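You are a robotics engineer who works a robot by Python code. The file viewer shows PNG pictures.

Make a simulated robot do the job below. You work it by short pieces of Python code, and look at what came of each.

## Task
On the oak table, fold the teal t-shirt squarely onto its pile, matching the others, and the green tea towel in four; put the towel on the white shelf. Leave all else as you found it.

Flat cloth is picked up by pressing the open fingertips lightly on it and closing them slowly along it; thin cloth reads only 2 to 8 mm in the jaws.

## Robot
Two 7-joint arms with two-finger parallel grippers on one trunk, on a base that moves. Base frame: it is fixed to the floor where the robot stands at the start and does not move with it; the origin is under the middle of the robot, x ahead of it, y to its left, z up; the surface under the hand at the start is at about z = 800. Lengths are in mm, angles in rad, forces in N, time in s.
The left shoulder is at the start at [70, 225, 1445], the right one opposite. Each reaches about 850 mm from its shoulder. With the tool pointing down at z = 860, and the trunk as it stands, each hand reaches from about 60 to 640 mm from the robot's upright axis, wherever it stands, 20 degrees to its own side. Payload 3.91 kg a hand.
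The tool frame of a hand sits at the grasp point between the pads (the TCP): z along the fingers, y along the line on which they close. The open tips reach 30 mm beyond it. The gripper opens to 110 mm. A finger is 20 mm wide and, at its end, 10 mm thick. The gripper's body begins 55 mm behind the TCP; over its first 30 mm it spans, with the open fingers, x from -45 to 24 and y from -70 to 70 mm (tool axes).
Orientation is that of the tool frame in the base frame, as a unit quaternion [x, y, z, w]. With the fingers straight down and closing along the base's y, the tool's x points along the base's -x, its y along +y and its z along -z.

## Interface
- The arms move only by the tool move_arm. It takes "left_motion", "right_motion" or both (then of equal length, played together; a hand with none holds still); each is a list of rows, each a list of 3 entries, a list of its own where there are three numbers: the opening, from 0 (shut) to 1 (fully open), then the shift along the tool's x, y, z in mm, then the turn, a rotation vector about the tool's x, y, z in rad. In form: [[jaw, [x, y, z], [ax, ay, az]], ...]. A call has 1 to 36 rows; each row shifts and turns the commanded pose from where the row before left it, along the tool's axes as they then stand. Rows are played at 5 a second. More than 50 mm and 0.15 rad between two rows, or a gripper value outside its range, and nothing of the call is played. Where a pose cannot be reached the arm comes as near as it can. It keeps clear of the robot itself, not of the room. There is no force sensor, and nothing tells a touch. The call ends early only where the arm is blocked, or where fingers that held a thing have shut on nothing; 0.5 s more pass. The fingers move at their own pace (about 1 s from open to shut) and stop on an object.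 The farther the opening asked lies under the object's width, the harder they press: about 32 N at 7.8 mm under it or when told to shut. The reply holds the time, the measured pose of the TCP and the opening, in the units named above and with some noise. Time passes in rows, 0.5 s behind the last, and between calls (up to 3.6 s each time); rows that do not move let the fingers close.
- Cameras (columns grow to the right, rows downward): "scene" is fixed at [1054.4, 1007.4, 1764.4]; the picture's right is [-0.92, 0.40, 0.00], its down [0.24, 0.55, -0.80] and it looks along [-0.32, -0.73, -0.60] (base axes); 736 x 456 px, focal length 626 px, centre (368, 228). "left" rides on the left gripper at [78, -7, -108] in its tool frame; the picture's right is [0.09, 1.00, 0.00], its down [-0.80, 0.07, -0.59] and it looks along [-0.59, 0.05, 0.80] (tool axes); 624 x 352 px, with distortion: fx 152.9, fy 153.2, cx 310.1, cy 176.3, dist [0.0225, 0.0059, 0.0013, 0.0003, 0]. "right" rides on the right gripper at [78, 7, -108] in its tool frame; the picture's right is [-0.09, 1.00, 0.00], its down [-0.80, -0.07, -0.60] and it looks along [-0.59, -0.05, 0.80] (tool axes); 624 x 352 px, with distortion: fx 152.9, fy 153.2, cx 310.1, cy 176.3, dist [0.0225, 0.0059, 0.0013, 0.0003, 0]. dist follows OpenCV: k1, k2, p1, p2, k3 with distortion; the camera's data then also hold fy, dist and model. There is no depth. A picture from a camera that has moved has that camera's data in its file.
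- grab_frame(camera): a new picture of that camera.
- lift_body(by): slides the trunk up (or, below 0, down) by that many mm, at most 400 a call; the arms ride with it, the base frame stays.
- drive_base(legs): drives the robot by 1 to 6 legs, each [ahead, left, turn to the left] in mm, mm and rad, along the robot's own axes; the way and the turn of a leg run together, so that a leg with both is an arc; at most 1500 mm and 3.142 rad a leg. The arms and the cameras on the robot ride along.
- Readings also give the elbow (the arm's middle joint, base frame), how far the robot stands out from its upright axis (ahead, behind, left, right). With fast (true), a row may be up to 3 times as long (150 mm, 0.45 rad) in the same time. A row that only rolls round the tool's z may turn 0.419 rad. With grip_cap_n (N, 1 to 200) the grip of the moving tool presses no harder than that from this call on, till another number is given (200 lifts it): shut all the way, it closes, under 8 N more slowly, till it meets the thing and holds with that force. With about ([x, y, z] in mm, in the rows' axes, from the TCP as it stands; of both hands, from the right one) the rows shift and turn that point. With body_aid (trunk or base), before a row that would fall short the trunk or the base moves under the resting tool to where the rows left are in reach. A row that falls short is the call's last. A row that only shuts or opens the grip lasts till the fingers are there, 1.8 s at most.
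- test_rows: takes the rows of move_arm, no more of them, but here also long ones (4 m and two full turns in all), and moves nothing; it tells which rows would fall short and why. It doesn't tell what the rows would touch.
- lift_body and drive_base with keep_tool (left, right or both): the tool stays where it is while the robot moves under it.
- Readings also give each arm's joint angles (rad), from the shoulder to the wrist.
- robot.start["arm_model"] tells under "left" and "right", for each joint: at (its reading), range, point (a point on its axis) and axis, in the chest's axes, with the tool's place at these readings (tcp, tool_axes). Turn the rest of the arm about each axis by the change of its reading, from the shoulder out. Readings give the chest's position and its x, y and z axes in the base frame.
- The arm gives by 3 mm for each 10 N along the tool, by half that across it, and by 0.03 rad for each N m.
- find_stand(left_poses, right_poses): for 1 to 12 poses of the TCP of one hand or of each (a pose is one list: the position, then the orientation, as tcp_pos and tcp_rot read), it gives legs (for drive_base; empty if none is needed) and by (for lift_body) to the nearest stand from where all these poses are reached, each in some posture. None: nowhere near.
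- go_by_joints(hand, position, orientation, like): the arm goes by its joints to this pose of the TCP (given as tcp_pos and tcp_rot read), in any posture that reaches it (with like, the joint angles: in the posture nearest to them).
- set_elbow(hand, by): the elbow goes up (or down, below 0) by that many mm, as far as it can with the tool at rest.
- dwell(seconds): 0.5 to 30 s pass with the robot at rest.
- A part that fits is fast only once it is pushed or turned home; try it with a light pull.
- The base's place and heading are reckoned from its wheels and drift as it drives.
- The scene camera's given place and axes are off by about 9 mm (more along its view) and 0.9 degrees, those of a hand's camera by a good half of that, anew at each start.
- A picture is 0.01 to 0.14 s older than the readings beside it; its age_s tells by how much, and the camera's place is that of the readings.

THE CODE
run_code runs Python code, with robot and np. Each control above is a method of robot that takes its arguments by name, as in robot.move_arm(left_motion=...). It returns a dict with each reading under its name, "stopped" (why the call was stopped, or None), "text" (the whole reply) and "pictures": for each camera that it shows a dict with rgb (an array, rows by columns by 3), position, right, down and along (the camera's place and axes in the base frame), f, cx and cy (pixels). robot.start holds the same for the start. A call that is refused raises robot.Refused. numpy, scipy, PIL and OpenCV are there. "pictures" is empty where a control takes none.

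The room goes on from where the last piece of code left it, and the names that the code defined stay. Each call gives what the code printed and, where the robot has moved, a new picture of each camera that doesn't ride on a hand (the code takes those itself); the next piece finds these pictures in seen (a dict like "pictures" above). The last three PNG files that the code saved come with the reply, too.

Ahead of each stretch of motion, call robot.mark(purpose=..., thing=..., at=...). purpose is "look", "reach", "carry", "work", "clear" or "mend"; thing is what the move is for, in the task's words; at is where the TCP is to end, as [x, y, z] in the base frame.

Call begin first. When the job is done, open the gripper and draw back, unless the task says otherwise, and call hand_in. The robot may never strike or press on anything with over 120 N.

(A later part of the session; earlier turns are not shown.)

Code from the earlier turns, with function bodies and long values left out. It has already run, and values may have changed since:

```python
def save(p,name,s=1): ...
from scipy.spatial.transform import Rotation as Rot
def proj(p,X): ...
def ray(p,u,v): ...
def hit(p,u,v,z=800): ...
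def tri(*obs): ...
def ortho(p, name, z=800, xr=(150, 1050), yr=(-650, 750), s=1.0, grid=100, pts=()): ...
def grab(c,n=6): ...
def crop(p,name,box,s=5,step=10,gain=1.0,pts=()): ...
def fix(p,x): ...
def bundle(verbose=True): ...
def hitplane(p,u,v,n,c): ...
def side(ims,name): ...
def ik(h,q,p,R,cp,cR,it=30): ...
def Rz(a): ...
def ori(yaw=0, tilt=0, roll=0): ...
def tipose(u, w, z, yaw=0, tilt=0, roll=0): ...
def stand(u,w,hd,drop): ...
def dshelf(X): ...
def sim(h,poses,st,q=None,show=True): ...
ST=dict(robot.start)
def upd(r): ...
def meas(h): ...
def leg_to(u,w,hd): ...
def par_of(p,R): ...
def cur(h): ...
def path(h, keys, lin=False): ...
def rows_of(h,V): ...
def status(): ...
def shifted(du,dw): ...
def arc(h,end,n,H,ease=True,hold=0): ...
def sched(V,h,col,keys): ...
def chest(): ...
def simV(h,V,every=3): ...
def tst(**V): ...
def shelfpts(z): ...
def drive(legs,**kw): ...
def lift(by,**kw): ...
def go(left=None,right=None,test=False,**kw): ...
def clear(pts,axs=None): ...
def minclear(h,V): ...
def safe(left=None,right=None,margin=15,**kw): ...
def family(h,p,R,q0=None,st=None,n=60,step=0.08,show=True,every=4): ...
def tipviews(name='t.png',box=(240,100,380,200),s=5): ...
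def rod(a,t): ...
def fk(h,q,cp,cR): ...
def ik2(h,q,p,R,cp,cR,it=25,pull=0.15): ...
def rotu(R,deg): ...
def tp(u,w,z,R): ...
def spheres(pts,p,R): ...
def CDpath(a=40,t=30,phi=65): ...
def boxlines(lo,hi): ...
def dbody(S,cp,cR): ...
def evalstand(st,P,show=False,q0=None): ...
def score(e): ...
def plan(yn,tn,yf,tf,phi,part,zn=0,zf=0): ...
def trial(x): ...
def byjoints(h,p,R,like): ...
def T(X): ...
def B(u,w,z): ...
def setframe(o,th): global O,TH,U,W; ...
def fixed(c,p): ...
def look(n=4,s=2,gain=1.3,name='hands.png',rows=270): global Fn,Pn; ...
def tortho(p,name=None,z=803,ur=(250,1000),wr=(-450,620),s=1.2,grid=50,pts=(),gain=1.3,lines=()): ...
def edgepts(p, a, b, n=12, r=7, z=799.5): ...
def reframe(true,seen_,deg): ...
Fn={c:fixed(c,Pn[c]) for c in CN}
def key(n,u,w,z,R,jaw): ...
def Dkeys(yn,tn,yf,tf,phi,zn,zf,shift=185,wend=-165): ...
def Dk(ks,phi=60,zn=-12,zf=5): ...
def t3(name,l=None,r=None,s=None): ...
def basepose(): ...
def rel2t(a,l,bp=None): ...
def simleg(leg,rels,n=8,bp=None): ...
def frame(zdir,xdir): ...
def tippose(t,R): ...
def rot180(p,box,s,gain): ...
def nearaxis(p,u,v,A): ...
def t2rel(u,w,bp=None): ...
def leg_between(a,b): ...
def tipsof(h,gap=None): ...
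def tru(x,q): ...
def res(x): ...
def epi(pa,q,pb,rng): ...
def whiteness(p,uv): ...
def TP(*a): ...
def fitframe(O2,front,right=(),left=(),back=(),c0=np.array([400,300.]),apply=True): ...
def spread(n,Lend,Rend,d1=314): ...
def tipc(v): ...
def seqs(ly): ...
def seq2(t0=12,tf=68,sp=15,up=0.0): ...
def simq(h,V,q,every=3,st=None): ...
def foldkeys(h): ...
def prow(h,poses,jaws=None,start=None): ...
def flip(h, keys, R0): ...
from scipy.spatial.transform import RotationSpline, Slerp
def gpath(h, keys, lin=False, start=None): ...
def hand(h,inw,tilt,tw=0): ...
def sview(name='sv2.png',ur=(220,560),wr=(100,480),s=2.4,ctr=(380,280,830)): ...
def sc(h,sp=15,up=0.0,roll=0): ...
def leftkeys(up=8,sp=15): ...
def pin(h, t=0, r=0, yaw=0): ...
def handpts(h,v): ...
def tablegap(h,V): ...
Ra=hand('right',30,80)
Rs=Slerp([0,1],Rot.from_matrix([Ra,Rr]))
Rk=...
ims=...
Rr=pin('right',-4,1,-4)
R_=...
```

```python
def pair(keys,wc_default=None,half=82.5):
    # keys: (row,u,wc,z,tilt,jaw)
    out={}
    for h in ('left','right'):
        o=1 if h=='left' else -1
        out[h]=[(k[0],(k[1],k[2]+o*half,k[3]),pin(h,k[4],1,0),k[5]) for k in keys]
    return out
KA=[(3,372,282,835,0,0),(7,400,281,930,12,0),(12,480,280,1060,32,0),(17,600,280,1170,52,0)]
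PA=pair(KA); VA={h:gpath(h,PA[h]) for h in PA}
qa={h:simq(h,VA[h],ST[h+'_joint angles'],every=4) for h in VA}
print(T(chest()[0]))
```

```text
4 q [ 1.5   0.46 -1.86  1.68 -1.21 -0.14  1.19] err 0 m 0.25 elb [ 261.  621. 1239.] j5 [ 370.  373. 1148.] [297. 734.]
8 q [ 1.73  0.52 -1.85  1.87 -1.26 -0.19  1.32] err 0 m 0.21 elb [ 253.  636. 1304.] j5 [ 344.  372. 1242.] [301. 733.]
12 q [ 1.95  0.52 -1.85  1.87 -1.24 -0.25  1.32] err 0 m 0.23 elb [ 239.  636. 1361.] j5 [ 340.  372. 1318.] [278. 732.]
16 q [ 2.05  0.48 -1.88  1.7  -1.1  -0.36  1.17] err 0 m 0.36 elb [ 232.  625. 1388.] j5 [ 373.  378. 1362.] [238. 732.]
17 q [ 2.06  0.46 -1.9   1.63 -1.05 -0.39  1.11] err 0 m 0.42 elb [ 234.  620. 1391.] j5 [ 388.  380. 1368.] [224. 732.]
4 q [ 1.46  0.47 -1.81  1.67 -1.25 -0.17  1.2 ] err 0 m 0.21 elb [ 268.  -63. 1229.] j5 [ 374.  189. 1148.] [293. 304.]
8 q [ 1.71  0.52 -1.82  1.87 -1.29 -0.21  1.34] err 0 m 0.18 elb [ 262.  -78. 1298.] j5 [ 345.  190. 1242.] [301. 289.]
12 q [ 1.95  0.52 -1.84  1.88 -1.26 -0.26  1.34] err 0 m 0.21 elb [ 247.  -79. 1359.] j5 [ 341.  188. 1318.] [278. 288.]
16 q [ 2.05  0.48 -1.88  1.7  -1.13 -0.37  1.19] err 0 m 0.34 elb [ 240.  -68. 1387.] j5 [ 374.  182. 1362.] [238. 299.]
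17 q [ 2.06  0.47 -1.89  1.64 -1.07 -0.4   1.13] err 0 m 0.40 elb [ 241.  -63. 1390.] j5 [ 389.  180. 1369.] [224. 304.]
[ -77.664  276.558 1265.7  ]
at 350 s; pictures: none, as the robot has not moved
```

```python
st=stand(125,270,0.9,0)
for h in ('left','right'):
    o=1 if h=='left' else -1
    P=[tippose((u,270+o*82.5,z),pin(h,t,1,0)) for u,z,t in ((806,1350,52),(870,1345,52),(938,1320,52),(905,1296,54),(860,1256,57),(810,1207,60),(768,1168,62),(720,1185,62),(650,1200,62))]
    q=qa[h]
    for p_ in P:
        q,e,m,pts=ik2(h,q,*p_,*st,40,pull=0.05); print(h,T(p_[0]).round(0),q.round(2),'err %.0f m %.2f'%(e,m),'elb',T(pts[3]).round(0),np.round(clear(pts)))
robot.mark(purpose='carry',thing='green tea towel',at=[float(x) for x in B(780,270,1185)])
r=safe(VA['left'][:5],VA['right'][:5])
look(4,rows=240)
p=proj(Fn['scene'],B(340,330,820)); box=(int(p[0])-60,int(p[1])-60,int(p[0])+60,int(p[1])+50)
crop(Pn['scene'],'cs.png',box,s=8,gain=1.3)
```

```text
left [ 782.  353. 1368.] [ 2.06  0.44 -1.9   1.61 -1.05 -0.38  1.12] err 0 m 0.42 elb [ 440.  609. 1571.] [248. 722.]
left [ 846.  353. 1363.] [ 1.99  0.33 -1.93  1.32 -0.93 -0.31  0.96] err 0 m 0.43 elb [ 458.  579. 1557.] [240. 722.]
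left [ 914.  353. 1338.] [ 1.87  0.16 -1.97  0.93 -0.8  -0.19  0.8 ] err 0 m 0.26 elb [ 479.  531. 1526.] [215. 722.]
left [ 881.  353. 1314.] [ 1.87  0.28 -1.98  1.19 -0.78 -0.35  0.88] err 0 m 0.38 elb [ 473.  564. 1525.] [186. 722.]
left [ 835.  353. 1272.] [ 1.85  0.38 -2.02  1.46 -0.72 -0.56  0.97] err 0 m 0.48 elb [ 467.  593. 1516.] [139. 722.]
left [ 784.  353. 1222.] [ 1.8   0.43 -2.1   1.66 -0.64 -0.78  1.02] err 0 m 0.47 elb [ 464.  609. 1500.] [ 93. 722.]
left [ 742.  353. 1182.] [ 1.75  0.44 -2.18  1.78 -0.55 -0.95  1.04] err 0 m 0.39 elb [ 465.  614. 1485.] [ 82. 722.]
left [ 694.  353. 1199.] [ 1.74  0.52 -2.08  1.96 -0.74 -1.06  1.14] err 0 m 0.49 elb [ 456.  633. 1481.] [129. 722.]
left [ 624.  353. 1214.] [ 1.48  0.59 -1.73  2.15 -1.3  -1.26  1.43] err 0 m 0.17 elb [ 449.  649. 1419.] [196. 723.]
right [ 782.  187. 1368.] [ 2.06  0.48 -1.9   1.64 -1.07 -0.4   1.13] err 0 m 0.40 elb [ 445.  -73. 1570.] [248. 294.]
right [ 846.  187. 1363.] [ 2.    0.38 -1.93  1.36 -0.95 -0.33  0.97] err 0 m 0.48 elb [ 463.  -44. 1557.] [240. 323.]
right [ 914.  187. 1338.] [ 1.88  0.22 -1.97  0.98 -0.82 -0.22  0.81] err 0 m 0.32 elb [ 485.    2. 1528.] [215. 369.]
right [ 881.  187. 1314.] [ 1.88  0.33 -1.98  1.23 -0.79 -0.37  0.89] err 0 m 0.43 elb [ 478.  -29. 1526.] [186. 338.]
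right [ 835.  187. 1272.] [ 1.86  0.42 -2.02  1.49 -0.74 -0.57  0.97] err 0 m 0.52 elb [ 472.  -57. 1516.] [139. 310.]
right [ 784.  187. 1222.] [ 1.81  0.48 -2.1   1.69 -0.65 -0.8   1.03] err 0 m 0.46 elb [ 470.  -72. 1499.] [ 93. 295.]
right [ 742.  187. 1182.] [ 1.76  0.49 -2.18  1.81 -0.56 -0.97  1.05] err 0 m 0.39 elb [ 471.  -76. 1484.] [ 82. 291.]
right [ 694.  187. 1199.] [ 1.73  0.56 -2.07  1.98 -0.77 -1.08  1.16] err 0 m 0.49 elb [ 462.  -95. 1478.] [129. 272.]
right [ 624.  187. 1214.] [ 1.42  0.62 -1.67  2.17 -1.38 -1.29  1.47] err 0 m 0.08 elb [ 454. -108. 1404.] [196. 259.]
every row is in reach {'left': array([277., 734.]), 'right': array([281., 296.])}
left 5 rows, max step 24.4 mm 0.052 rad
right 5 rows, max step 24.3 mm 0.052 rad
left cmd [381.9 363.9 877.5 -90.1   1.   -6.    0. ] meas [383.8 363.9 876.6 -90.1   0.9  -6.3] open 3.5 q [ 1.51  0.49 -1.81  1.74 -1.27 -0.2   1.23] elb [ 257.  630. 1244.]
right cmd [383.9 199.  877.5  90.1   1.    6.    0. ] meas [385.9 198.4 877.9  90.3   1.2   6.2] open 10.3 q [ 1.51  0.5  -1.8   1.75 -1.27 -0.2   1.24] elb [ 264.  -70. 1244.]
at 352 s; pictures: scene, hands.png, cs.png
```

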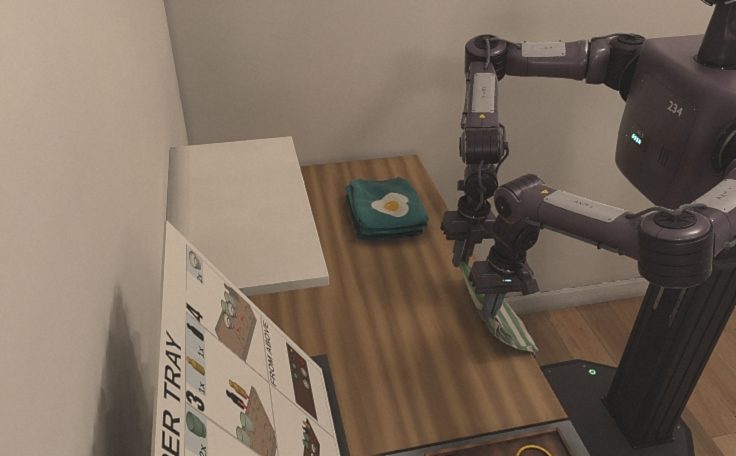

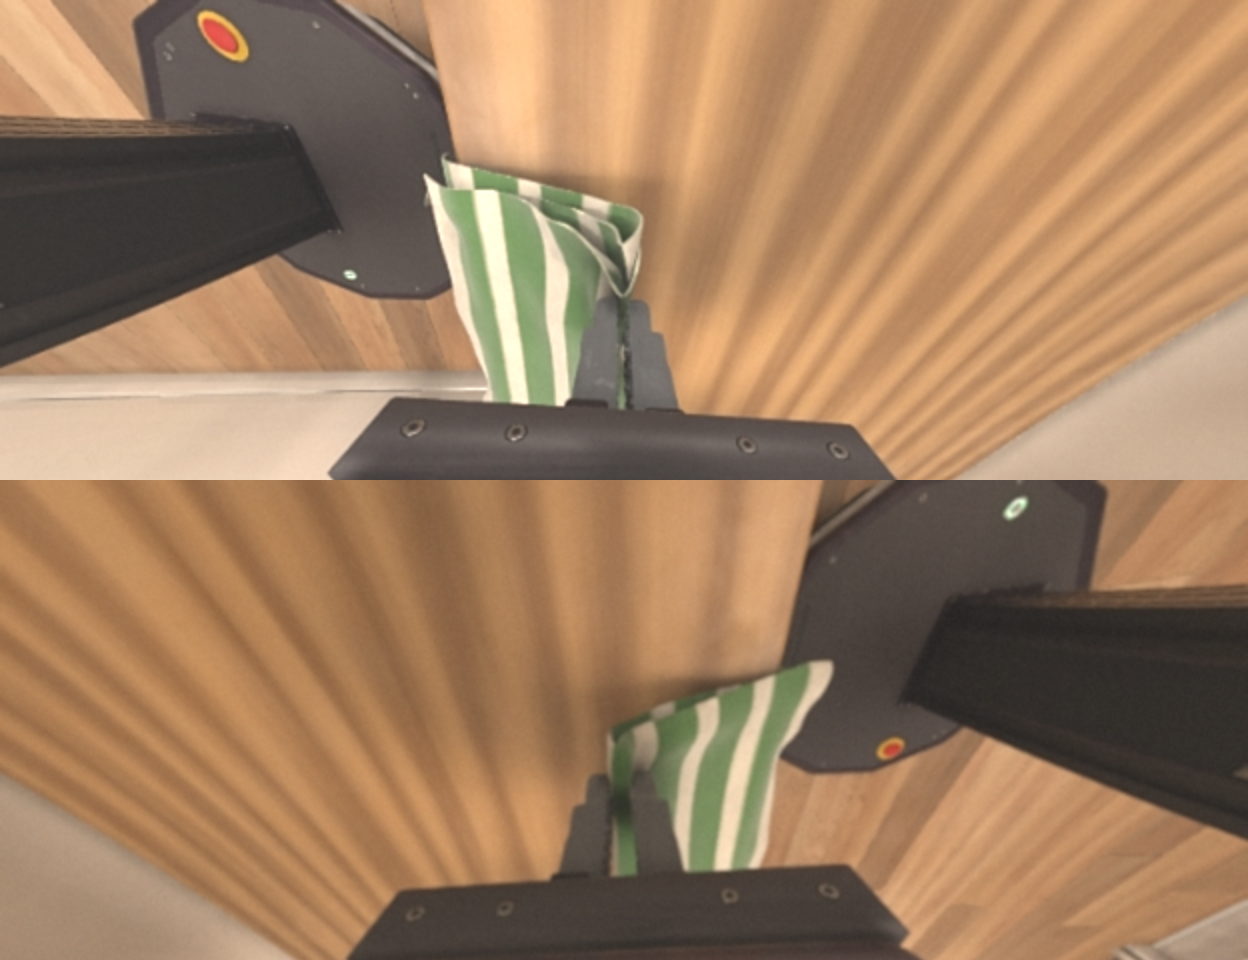

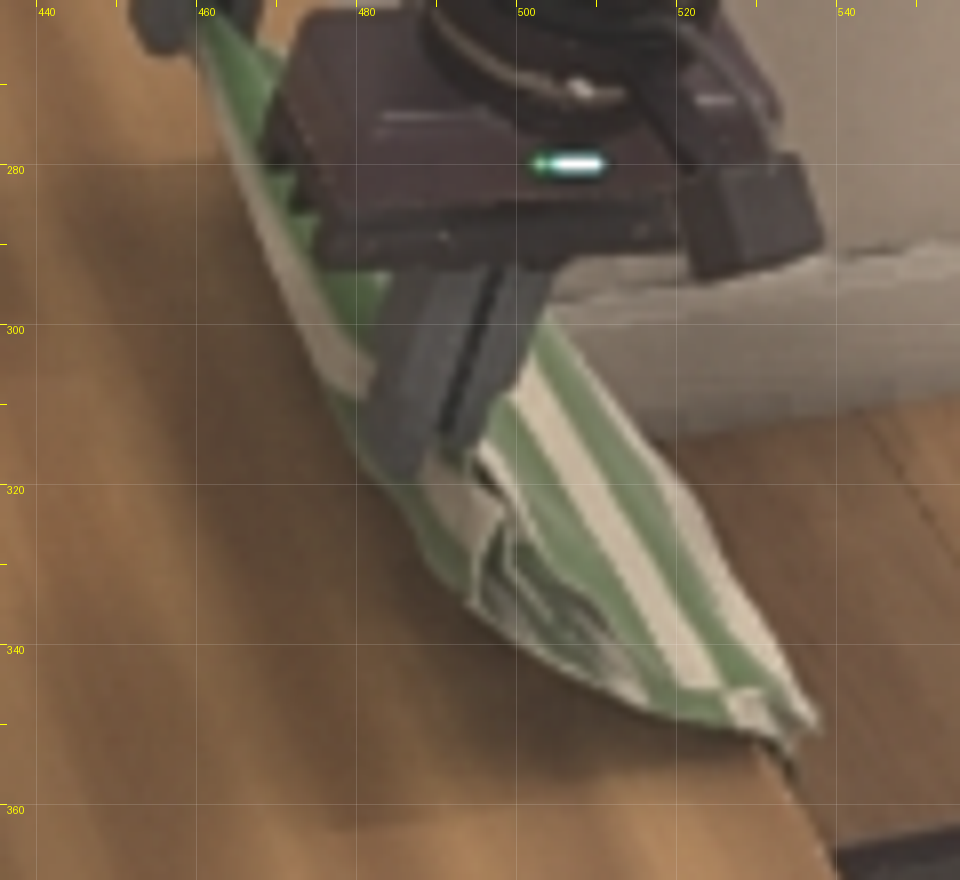

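```python
crop(Pn['left'],'cl.png',(205,65,345,205),s=9,gain=1.3)
crop(Pn['right'],'cr.png',(285,80,425,200),s=8,gain=1.6)
box=(470,300,545,365); crop(Pn['scene'],'cs.png',box,s=14,gain=1.5)
```

```text
at 352 s; pictures: cl.png, cr.png, cs.png
```

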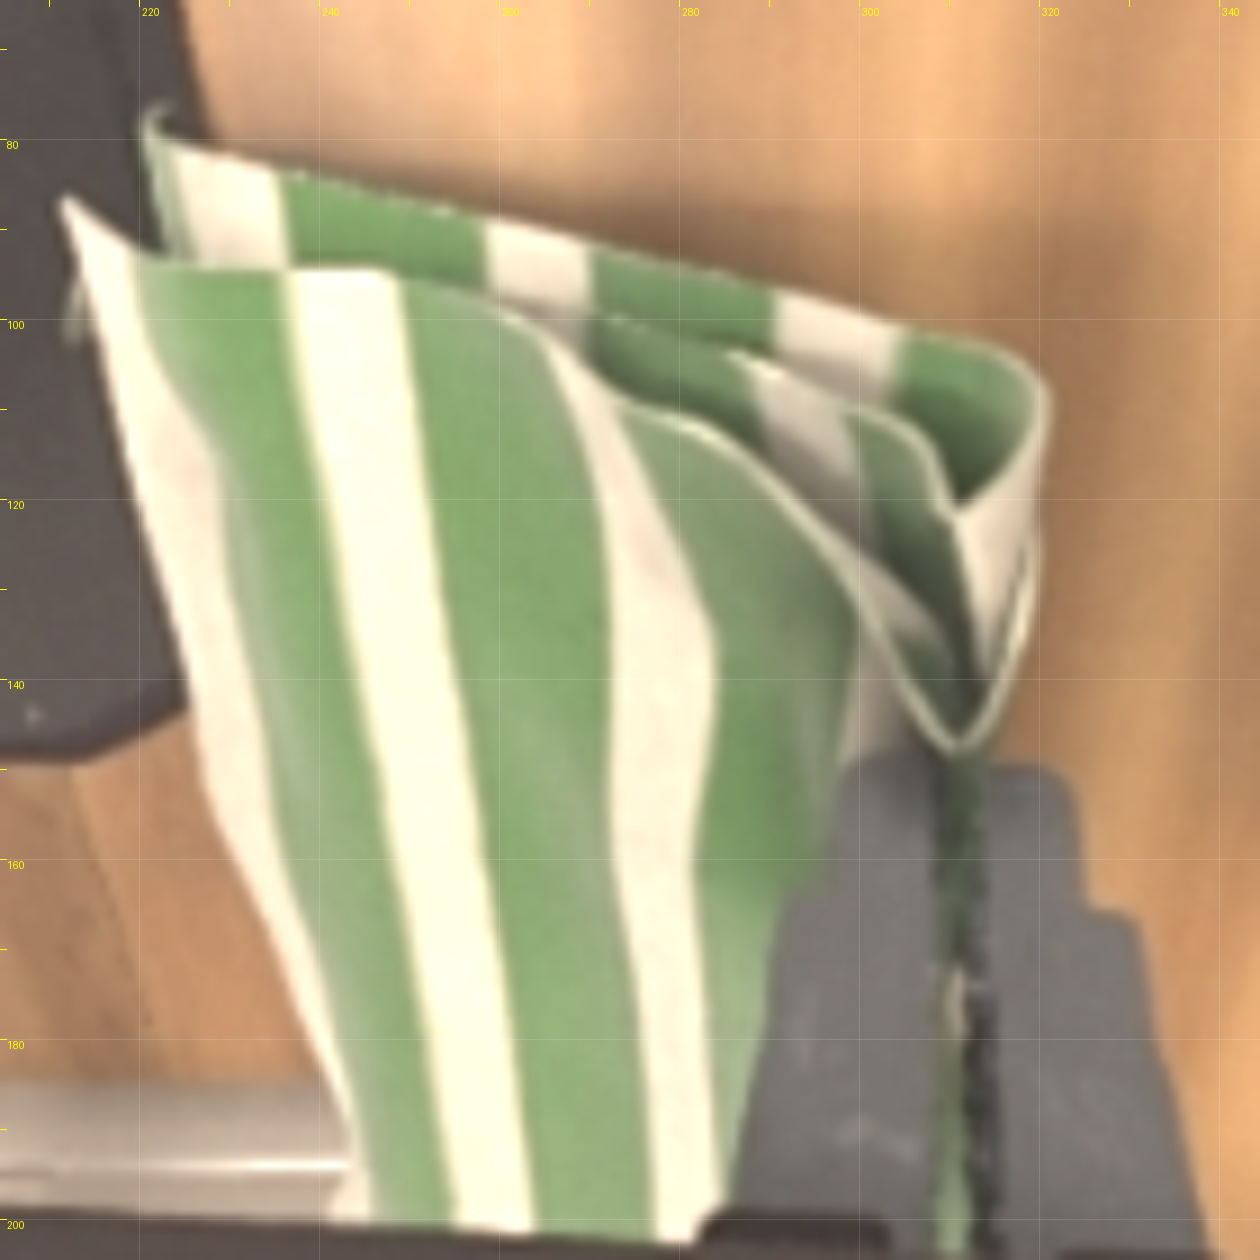

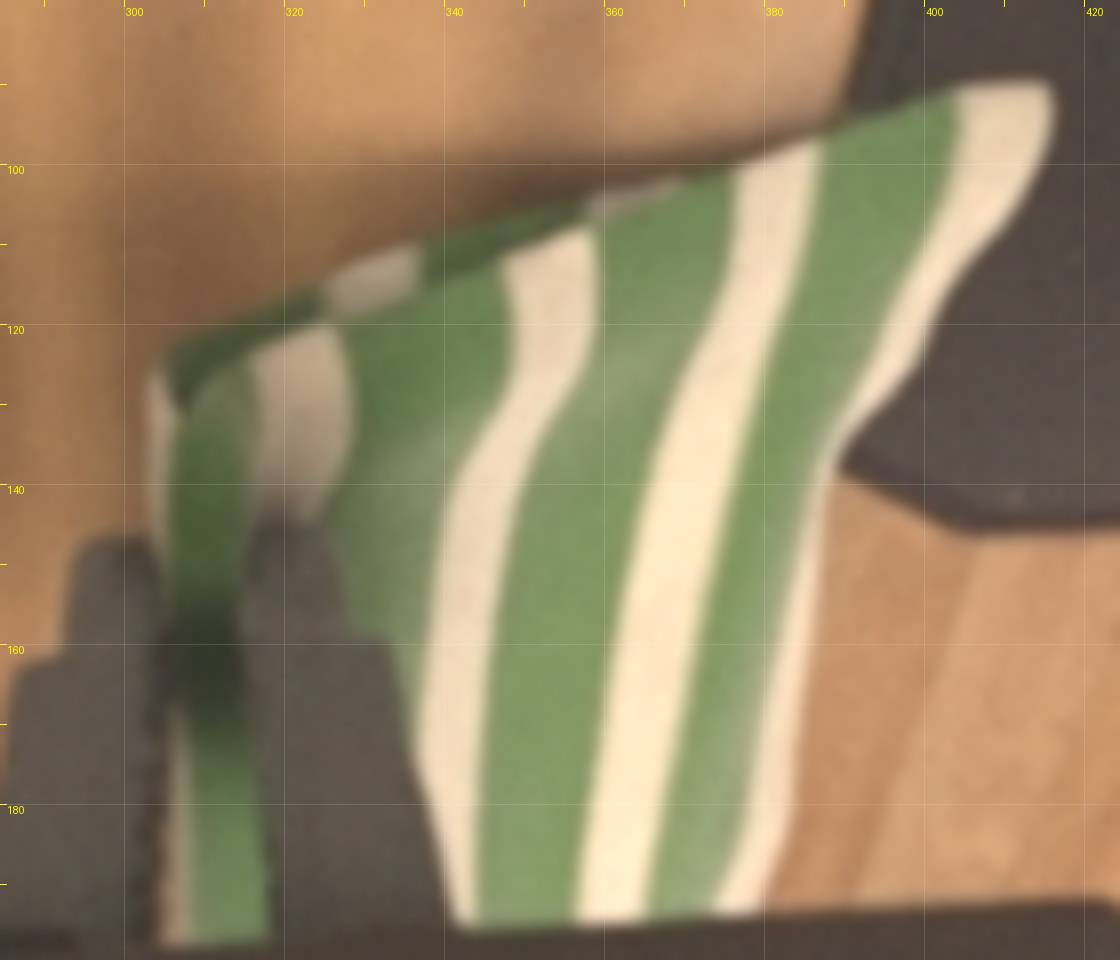

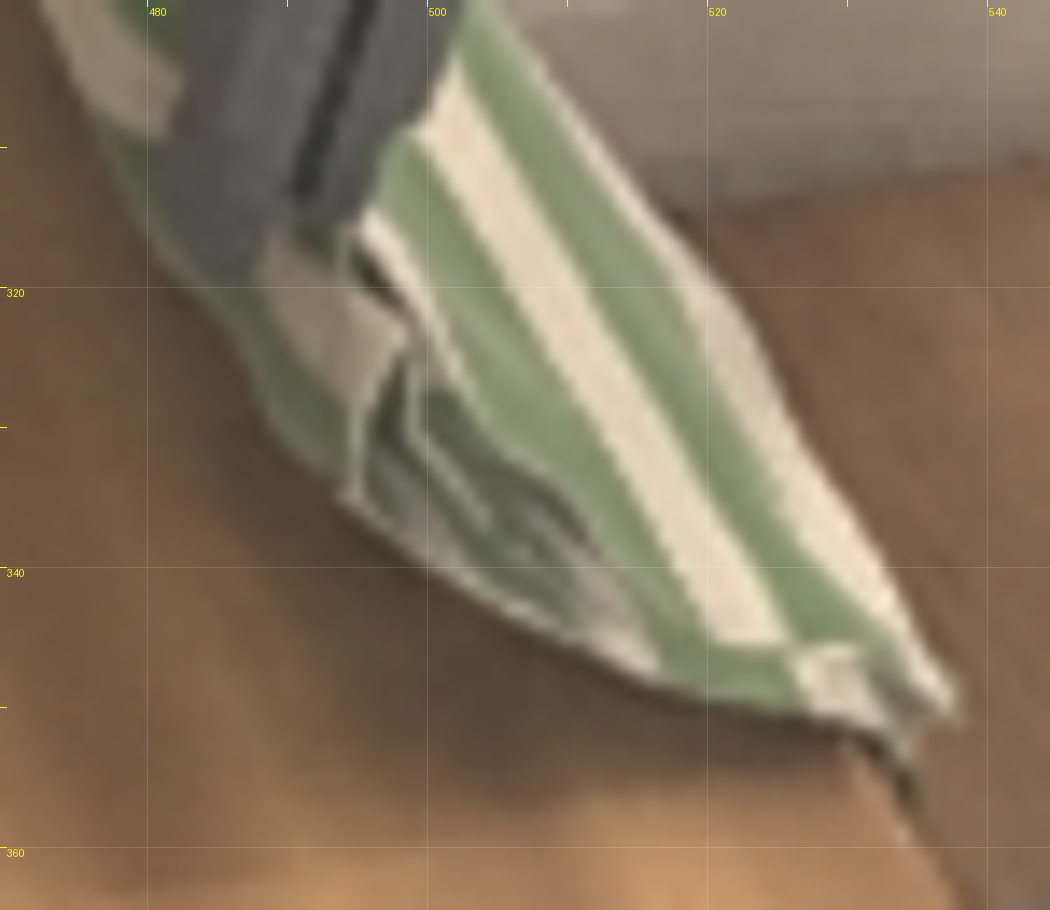

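```python
a=t3('outer apex',l=(310.7,147),s=(494.2,315.8))
b=t3('inner apex',l=(310.7,121.5),s=(498.5,323.2))
c=t3('inner L2 knee',l=(320.5,109),s=(494.5,334.8))
print(T(tipc(cur('left'))))
# where the inner ridge, seen at (314,140), would lie for several heights
for z in (860,865,870,875,880,885): print(z,T(hit(Fn['left'],314,140,z)).round(1))
print(T(Fn['left']['position']))
```

```text
outer apex [379.4 386.3 896.9] [[0.2, 0.4], [0.1, 0.1]]
inner apex [377.9 406.4 895.5] [[0.6, 0.8], [0.3, 0.2]]
inner L2 knee [387.1 412.  872.8] [[-1.0, -1.6], [-0.7, -0.5]]
[381.918 363.942 877.654]
860 [388.  376.4 860. ]
865 [387.1 378.7 865. ]
870 [386.2 380.9 870. ]
875 [385.2 383.2 875. ]
880 [384.3 385.4 880. ]
885 [383.4 387.6 885. ]
[ 360.493  444.172 1011.279]
at 352 s; pictures: none, as the robot has not moved
```

```python
r=safe(VA['left'][5:],VA['right'][5:])
look(4,rows=240)
p=proj(Fn['scene'],B(600,280,1090)); box=(int(p[0])-85,int(p[1])-85,int(p[0])+85,int(p[1])+85)
crop(Pn['scene'],'cs.png',box,s=6,gain=1.3)
```

```text
every row is in reach {'left': array([224., 732.]), 'right': array([224., 283.])}
left 12 rows, max step 32.1 mm 0.070 rad
right 12 rows, max step 32.1 mm 0.070 rad
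left cmd [ 600.   362.5 1169.9  -90.8    0.6  -52.     0. ] meas [ 600.5  362.5 1169.5  -90.8    0.9  -52.4] open 3.5 q [ 2.02  0.48 -1.83  1.64 -1.08 -0.43  1.1 ] elb [ 234.  626. 1380.]
right cmd [ 600.   197.5 1169.9   90.8    0.6   52.     0. ] meas [ 600.6  198.  1170.6   91.1    0.6   52.1] open 9.5 q [ 2.03  0.49 -1.83  1.65 -1.1  -0.43  1.11] elb [ 240.  -69. 1382.]
at 359 s; pictures: scene, hands.png, cs.png
```

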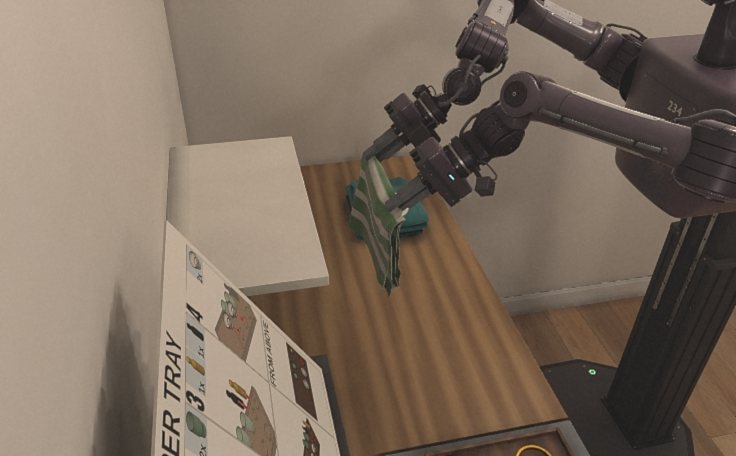

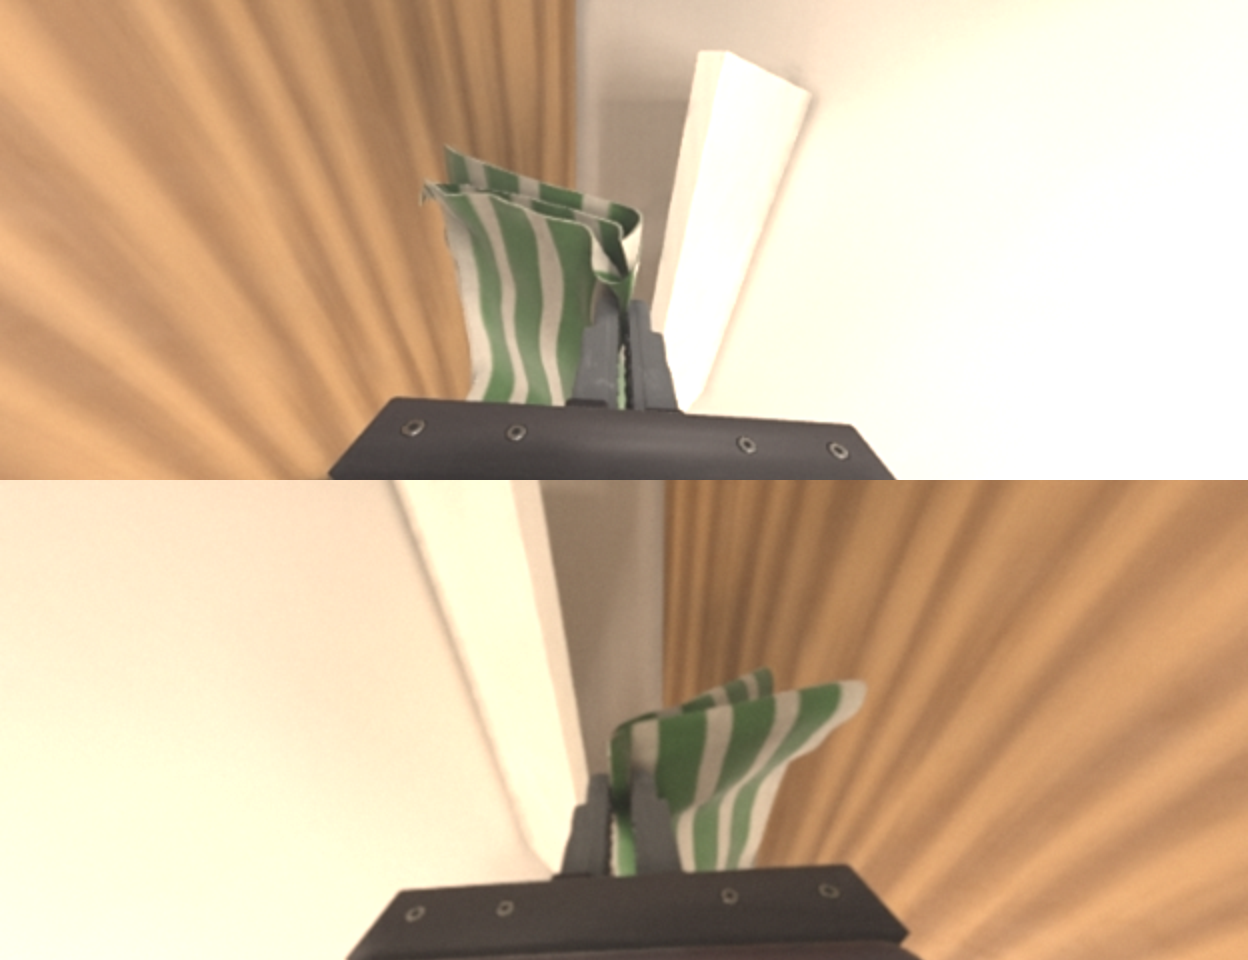

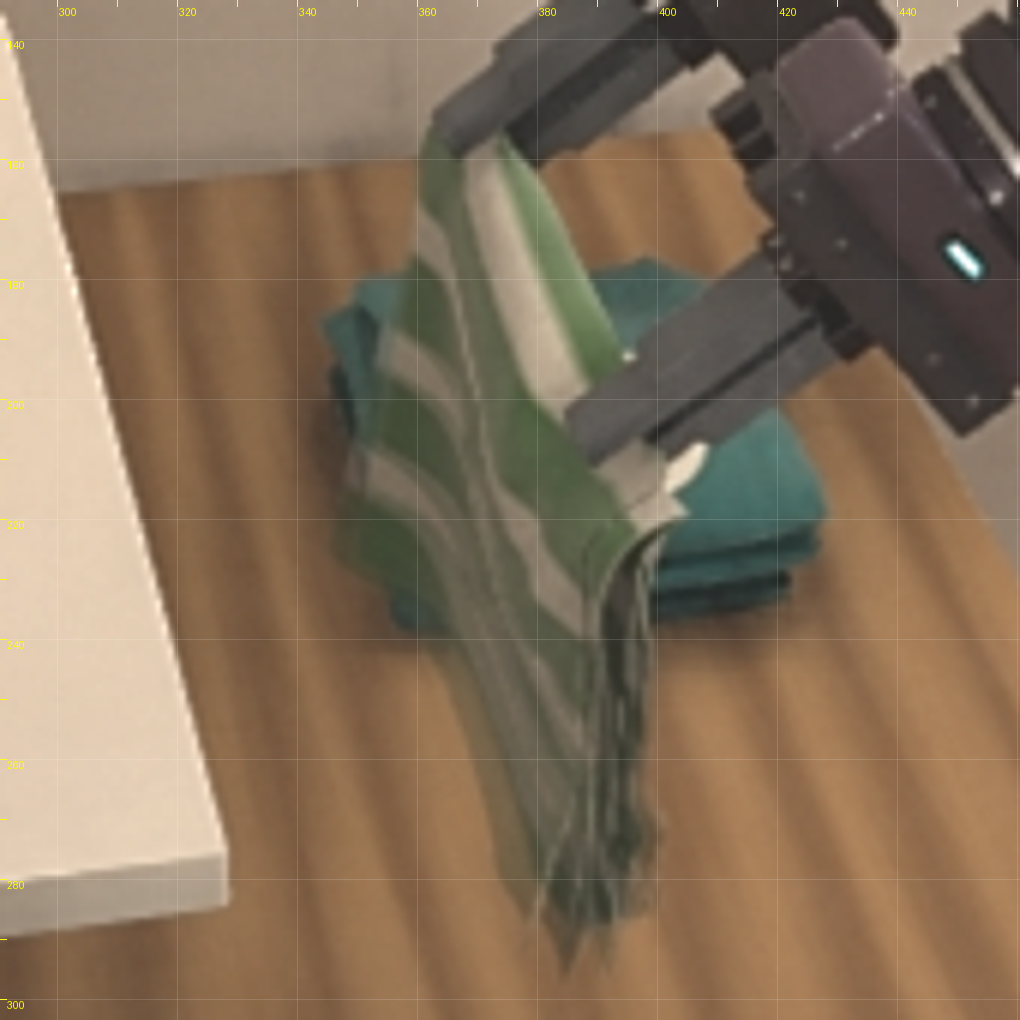

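```python
r=lift(178)
print(r['text'][:200])
zc=min(T(tipc(cur(h)))[2] for h in ('left','right')); print('tip z',zc)
assert zc>1335
leg=leg_to(135,270,basepose()[2]); print(leg)
r=drive([[leg[0],leg[1],0.0]])
look(3,rows=300)
p=proj(Fn['scene'],B(830,270,1230)); box=(int(p[0])-130,int(p[1])-130,int(p[0])+130,int(p[1])+130)
crop(Pn['scene'],'cs.png',box,s=4,gain=1.1)
```

```text
None [-14.9, 272.7, 1443.9]
left cmd [ 600.7  361.7 1346.5  -90.8    0.9  -52.4    0. ] meas [ 600.7  361.7 1346.5  -90.8    0.9  -52.4] open 3.5 q [ 2.02  0.48 -1.84  1.65 -1.08 -0.43  1.1 ] elb [ 234.  626. 1560.]
right cmd [ 601.5  197.7 1348.5   91.     0.7   52.1    0. ] meas [ 601.5  197.7 1348.5   91.     0.7   52.1] open 9.5 q [ 2.03  0.49 -1.83  1.65 -1.1  -0.43  1.11] elb [ 240.  -69. 1561.]
time_s: 361.7
left_tcp_pos: [641.8, 241.6, 1365.0]
left_tcp_rot: [0.69, 0.573, 0.275, 0.345]
left_opening: 3.5
left_joint angles: [2.025, 0.476, -1.838, 1.646, -1.079, -0.433, 1.105]
left_elbow: [351.
tip z 1346.689766274739
[216.15903714088608, -13.786764021323563, 0.0]
None base [133.2 263.1   0. ] 0.4
left cmd [ 820.   350.2 1346.3  -90.8    0.9  -52.3    0. ] meas [ 820.   350.2 1346.3  -90.8    0.9  -52.3] open 3.5 q [ 2.02  0.48 -1.84  1.65 -1.08 -0.43  1.1 ] elb [ 452.  615. 1560.]
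right cmd [ 820.7  186.  1348.3   91.1    0.6   52.1    0. ] meas [ 820.7  186.  1348.3   91.1    0.6   52.1] open 9.5 q [ 2.03  0.49 -1.83  1.65 -1.1  -0.43  1.11] elb [ 458.  -80. 1561.]
at 368 s; pictures: scene, hands.png, cs.png
```

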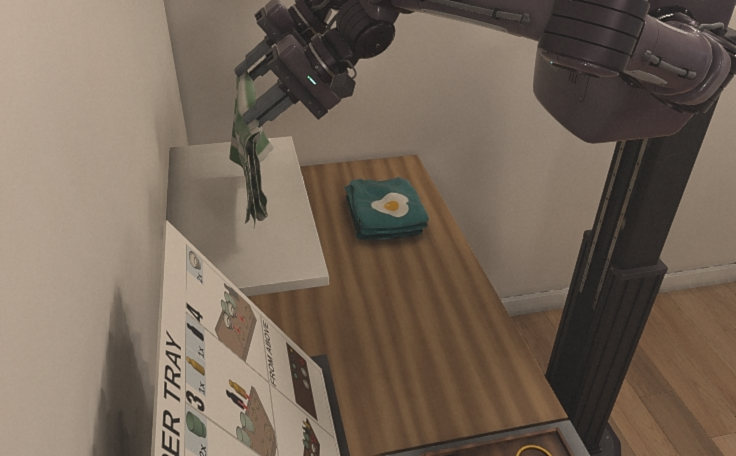

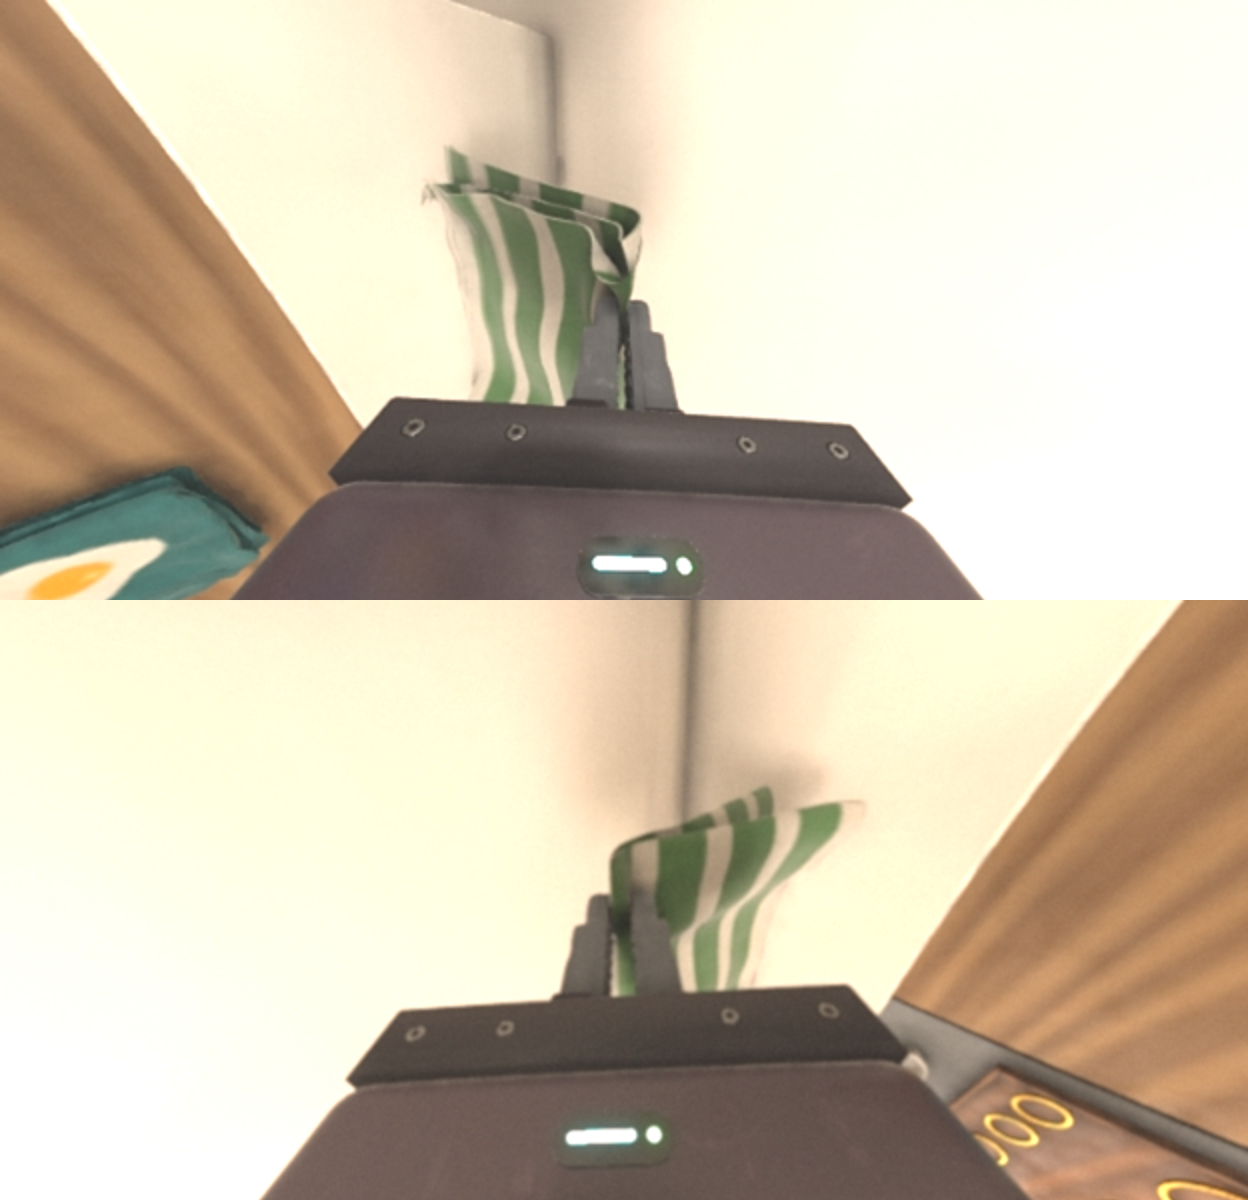

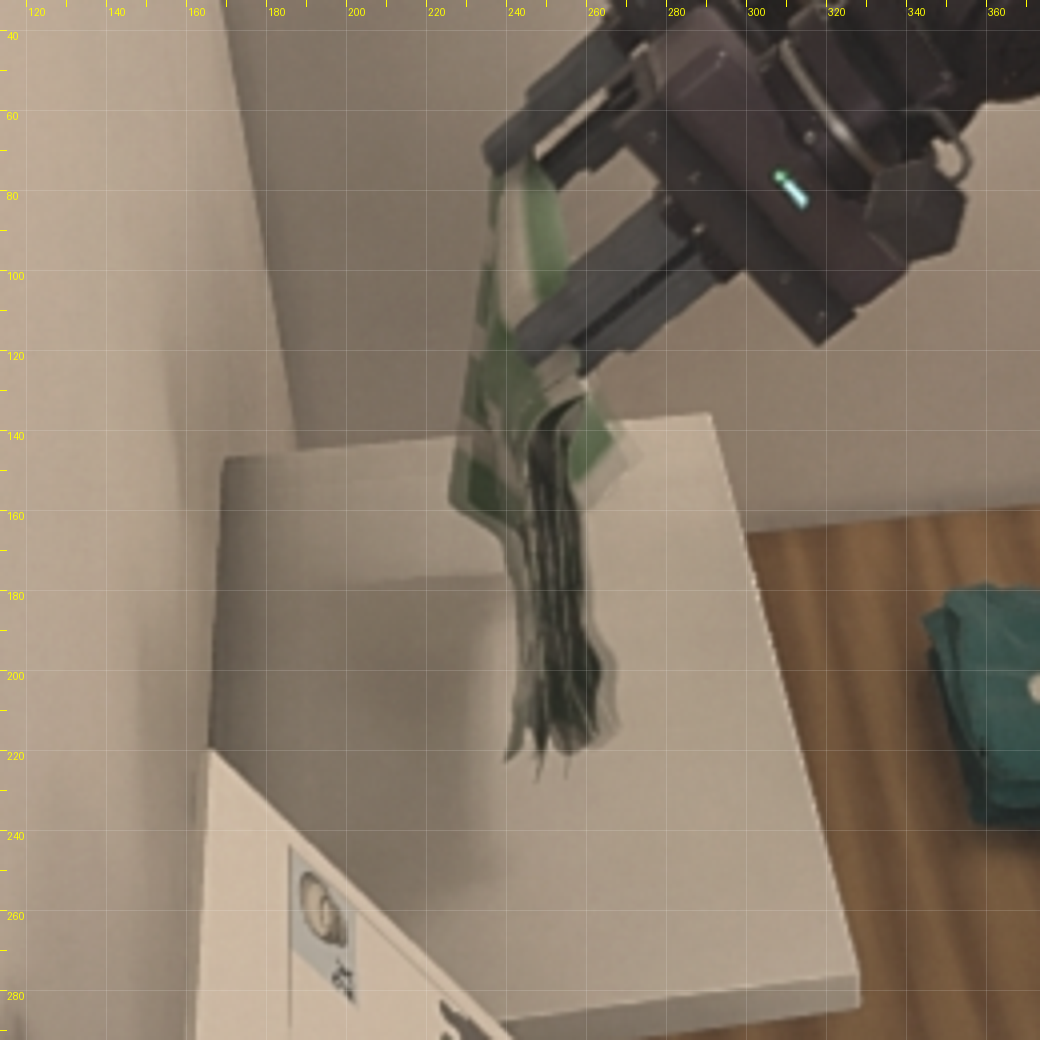

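```python
look(3,name=None)
crop(Pn['left'],'cl.png',(190,55,340,205),s=7,gain=1.0)
crop(Pn['right'],'cr.png',(290,70,450,200),s=7,gain=1.2)
crop(Pn['scene'],'cs.png',(205,55,295,240),s=6,gain=1.5)
for c,pts in (('left',((25,0),(100,103),(178,212))),('right',((592,0),(520,95),(448,198)))):
    for q in pts: print(c,'front edge',T(hit(Fn[c],*q,1150)).round(1))
print('back',T(hit(Fn['left'],275,20,1150)).round(1),T(hit(Fn['left'],277,70,1150)).round(1),T(hit(Fn['right'],347,5,1150)).round(1),T(hit(Fn['right'],343,95,1150)).round(1))
for h,q in (('left',(252,124)),('right',(243,77))): print(h,proj(Fn['scene'],tipc(cur(h))).round(1))
```

```text
left front edge [ 722.3  434.4 1150. ]
left front edge [ 719.4  369.1 1150. ]
left front edge [ 720.4  195.2 1150. ]
right front edge [ 723.3  101.2 1150. ]
right front edge [ 721.8  161.3 1150. ]
right front edge [ 720.6  312.9 1150. ]
back [ 960.1  471.7 1150. ] [ 960.3  404.5 1150. ] [ 962.5   51.  1150. ] [ 960.5  179.4 1150. ]
left [246.6 122.4]
right [239.3  77. ]
at 368 s; pictures: cl.png, cr.png, cs.png
```

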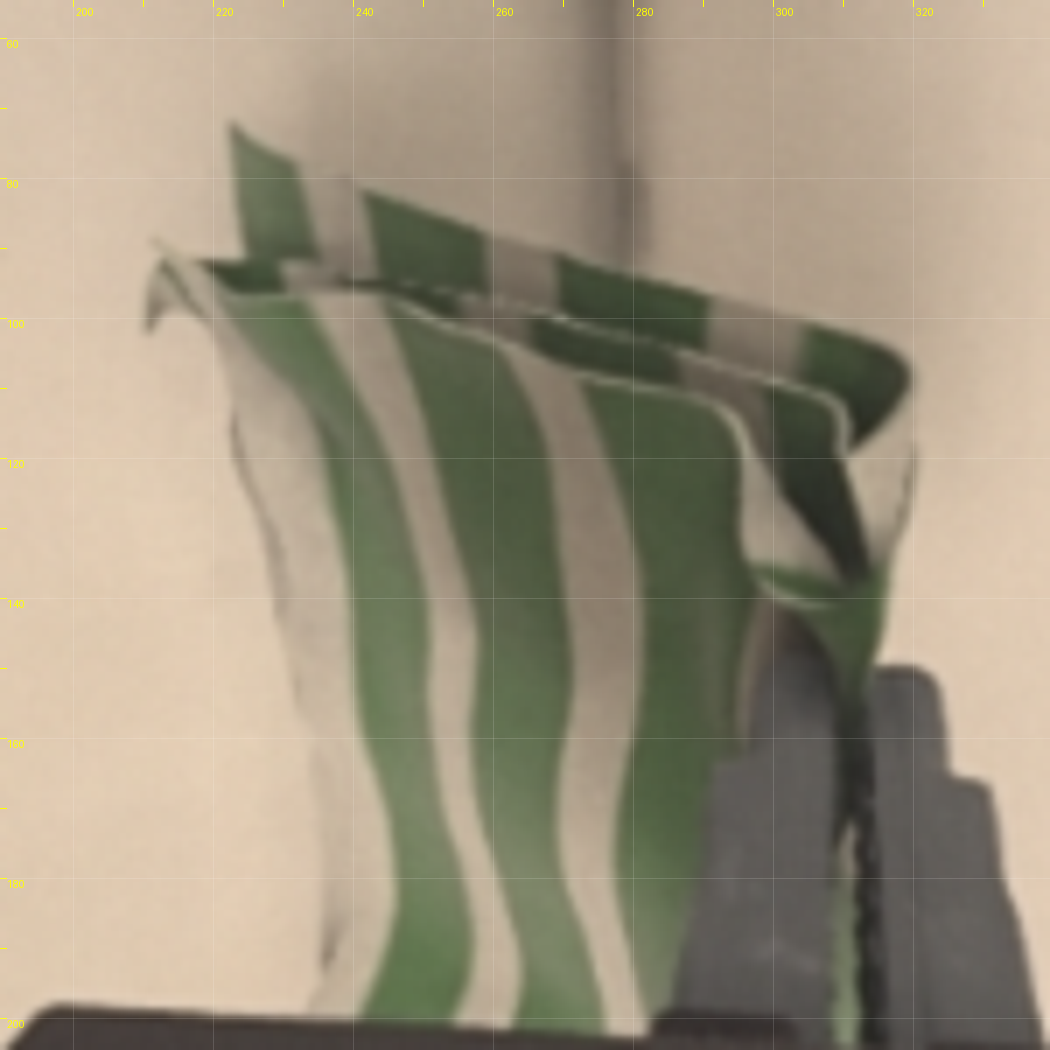

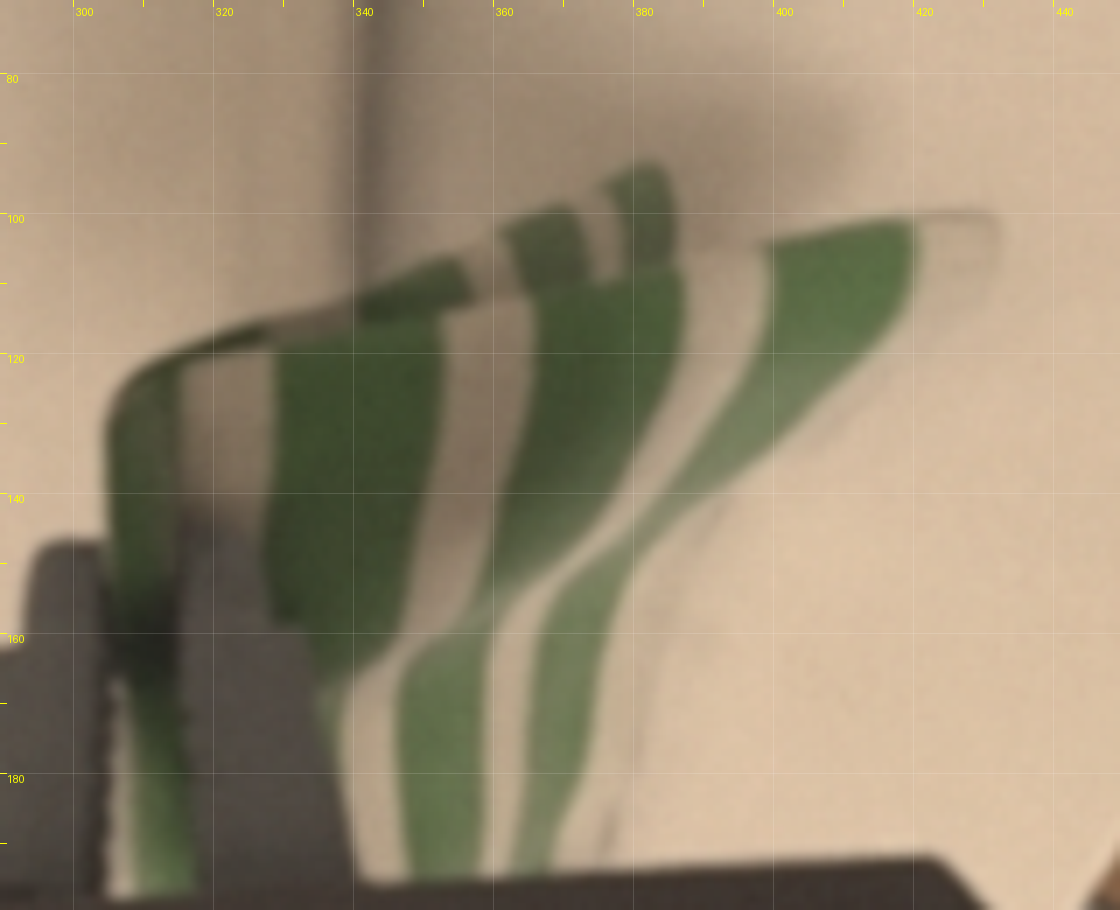

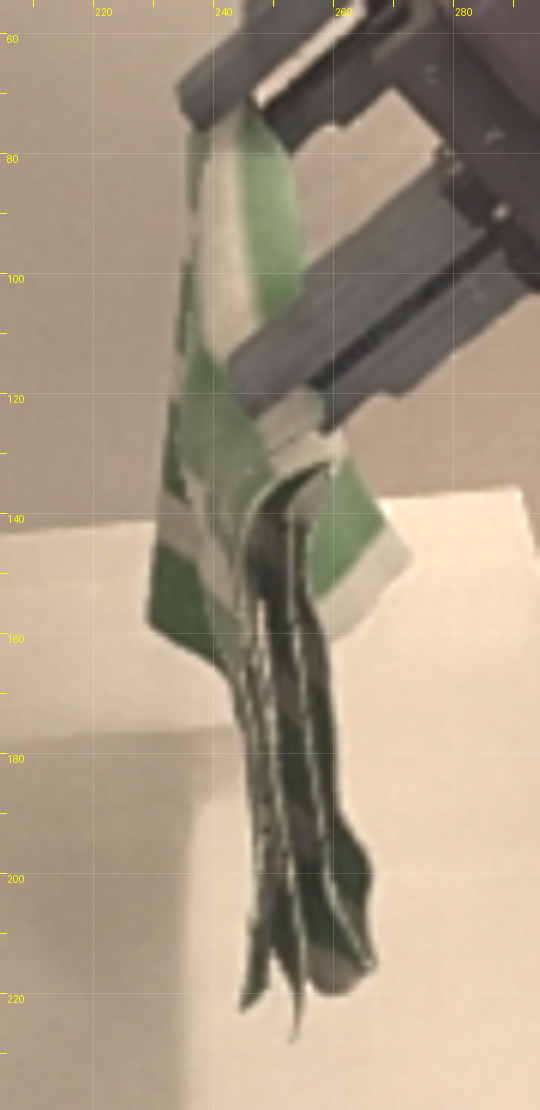

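```python
d=np.array([3.5,0.5])
t3('right white corner',r=(432,101),s=tuple(np.array([272.7,147])-d))
t3('right green corner',r=(383,93),s=tuple(np.array([228.7,157.5])-d))
t3('left L2 corner',l=(222.3,72),s=tuple(np.array([252.8,228])-d))
t3('left L4 corner',l=(211,89),s=tuple(np.array([267,215])-d))
t3('left L3 corner',l=(210.5,102),s=tuple(np.array([262,219.5])-d))
for z in (1180,1190,1200):
    print(z,'L mid edge',T(hit(Fn['left'],234,160,z)).round(0),T(hit(Fn['left'],223,118,z)).round(0),'R mid edge',T(hit(Fn['right'],380,170,z)).round(0),T(hit(Fn['right'],394,141,z)).round(0))
```

```text
right white corner [ 779.4  161.7 1198.3] [[-0.5, -0.1], [0.2, 0.0]]
right green corner [ 857.2  160.8 1181.5] [[-3.5, -0.9], [2.7, 1.2]]
left L2 corner [ 831.7  403.2 1192.2] [[2.9, 1.3], [1.8, 1.0]]
left L4 corner [ 807.6  387.3 1202.7] [[3.1, 1.1], [1.8, 0.9]]
left L3 corner [ 814.2  366.9 1179.7] [[4.1, 1.3], [2.6, 1.3]]
1180 L mid edge [ 821.  271. 1180.] [ 820.  346. 1180.] R mid edge [ 827.  296. 1180.] [ 816.  230. 1180.]
1190 L mid edge [ 816.  278. 1190.] [ 816.  349. 1190.] R mid edge [ 822.  288. 1190.] [ 812.  225. 1190.]
1200 L mid edge [ 812.  285. 1200.] [ 811.  353. 1200.] R mid edge [ 818.  281. 1200.] [ 807.  220. 1200.]
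at 368 s; pictures: none, as the robot has not moved
```

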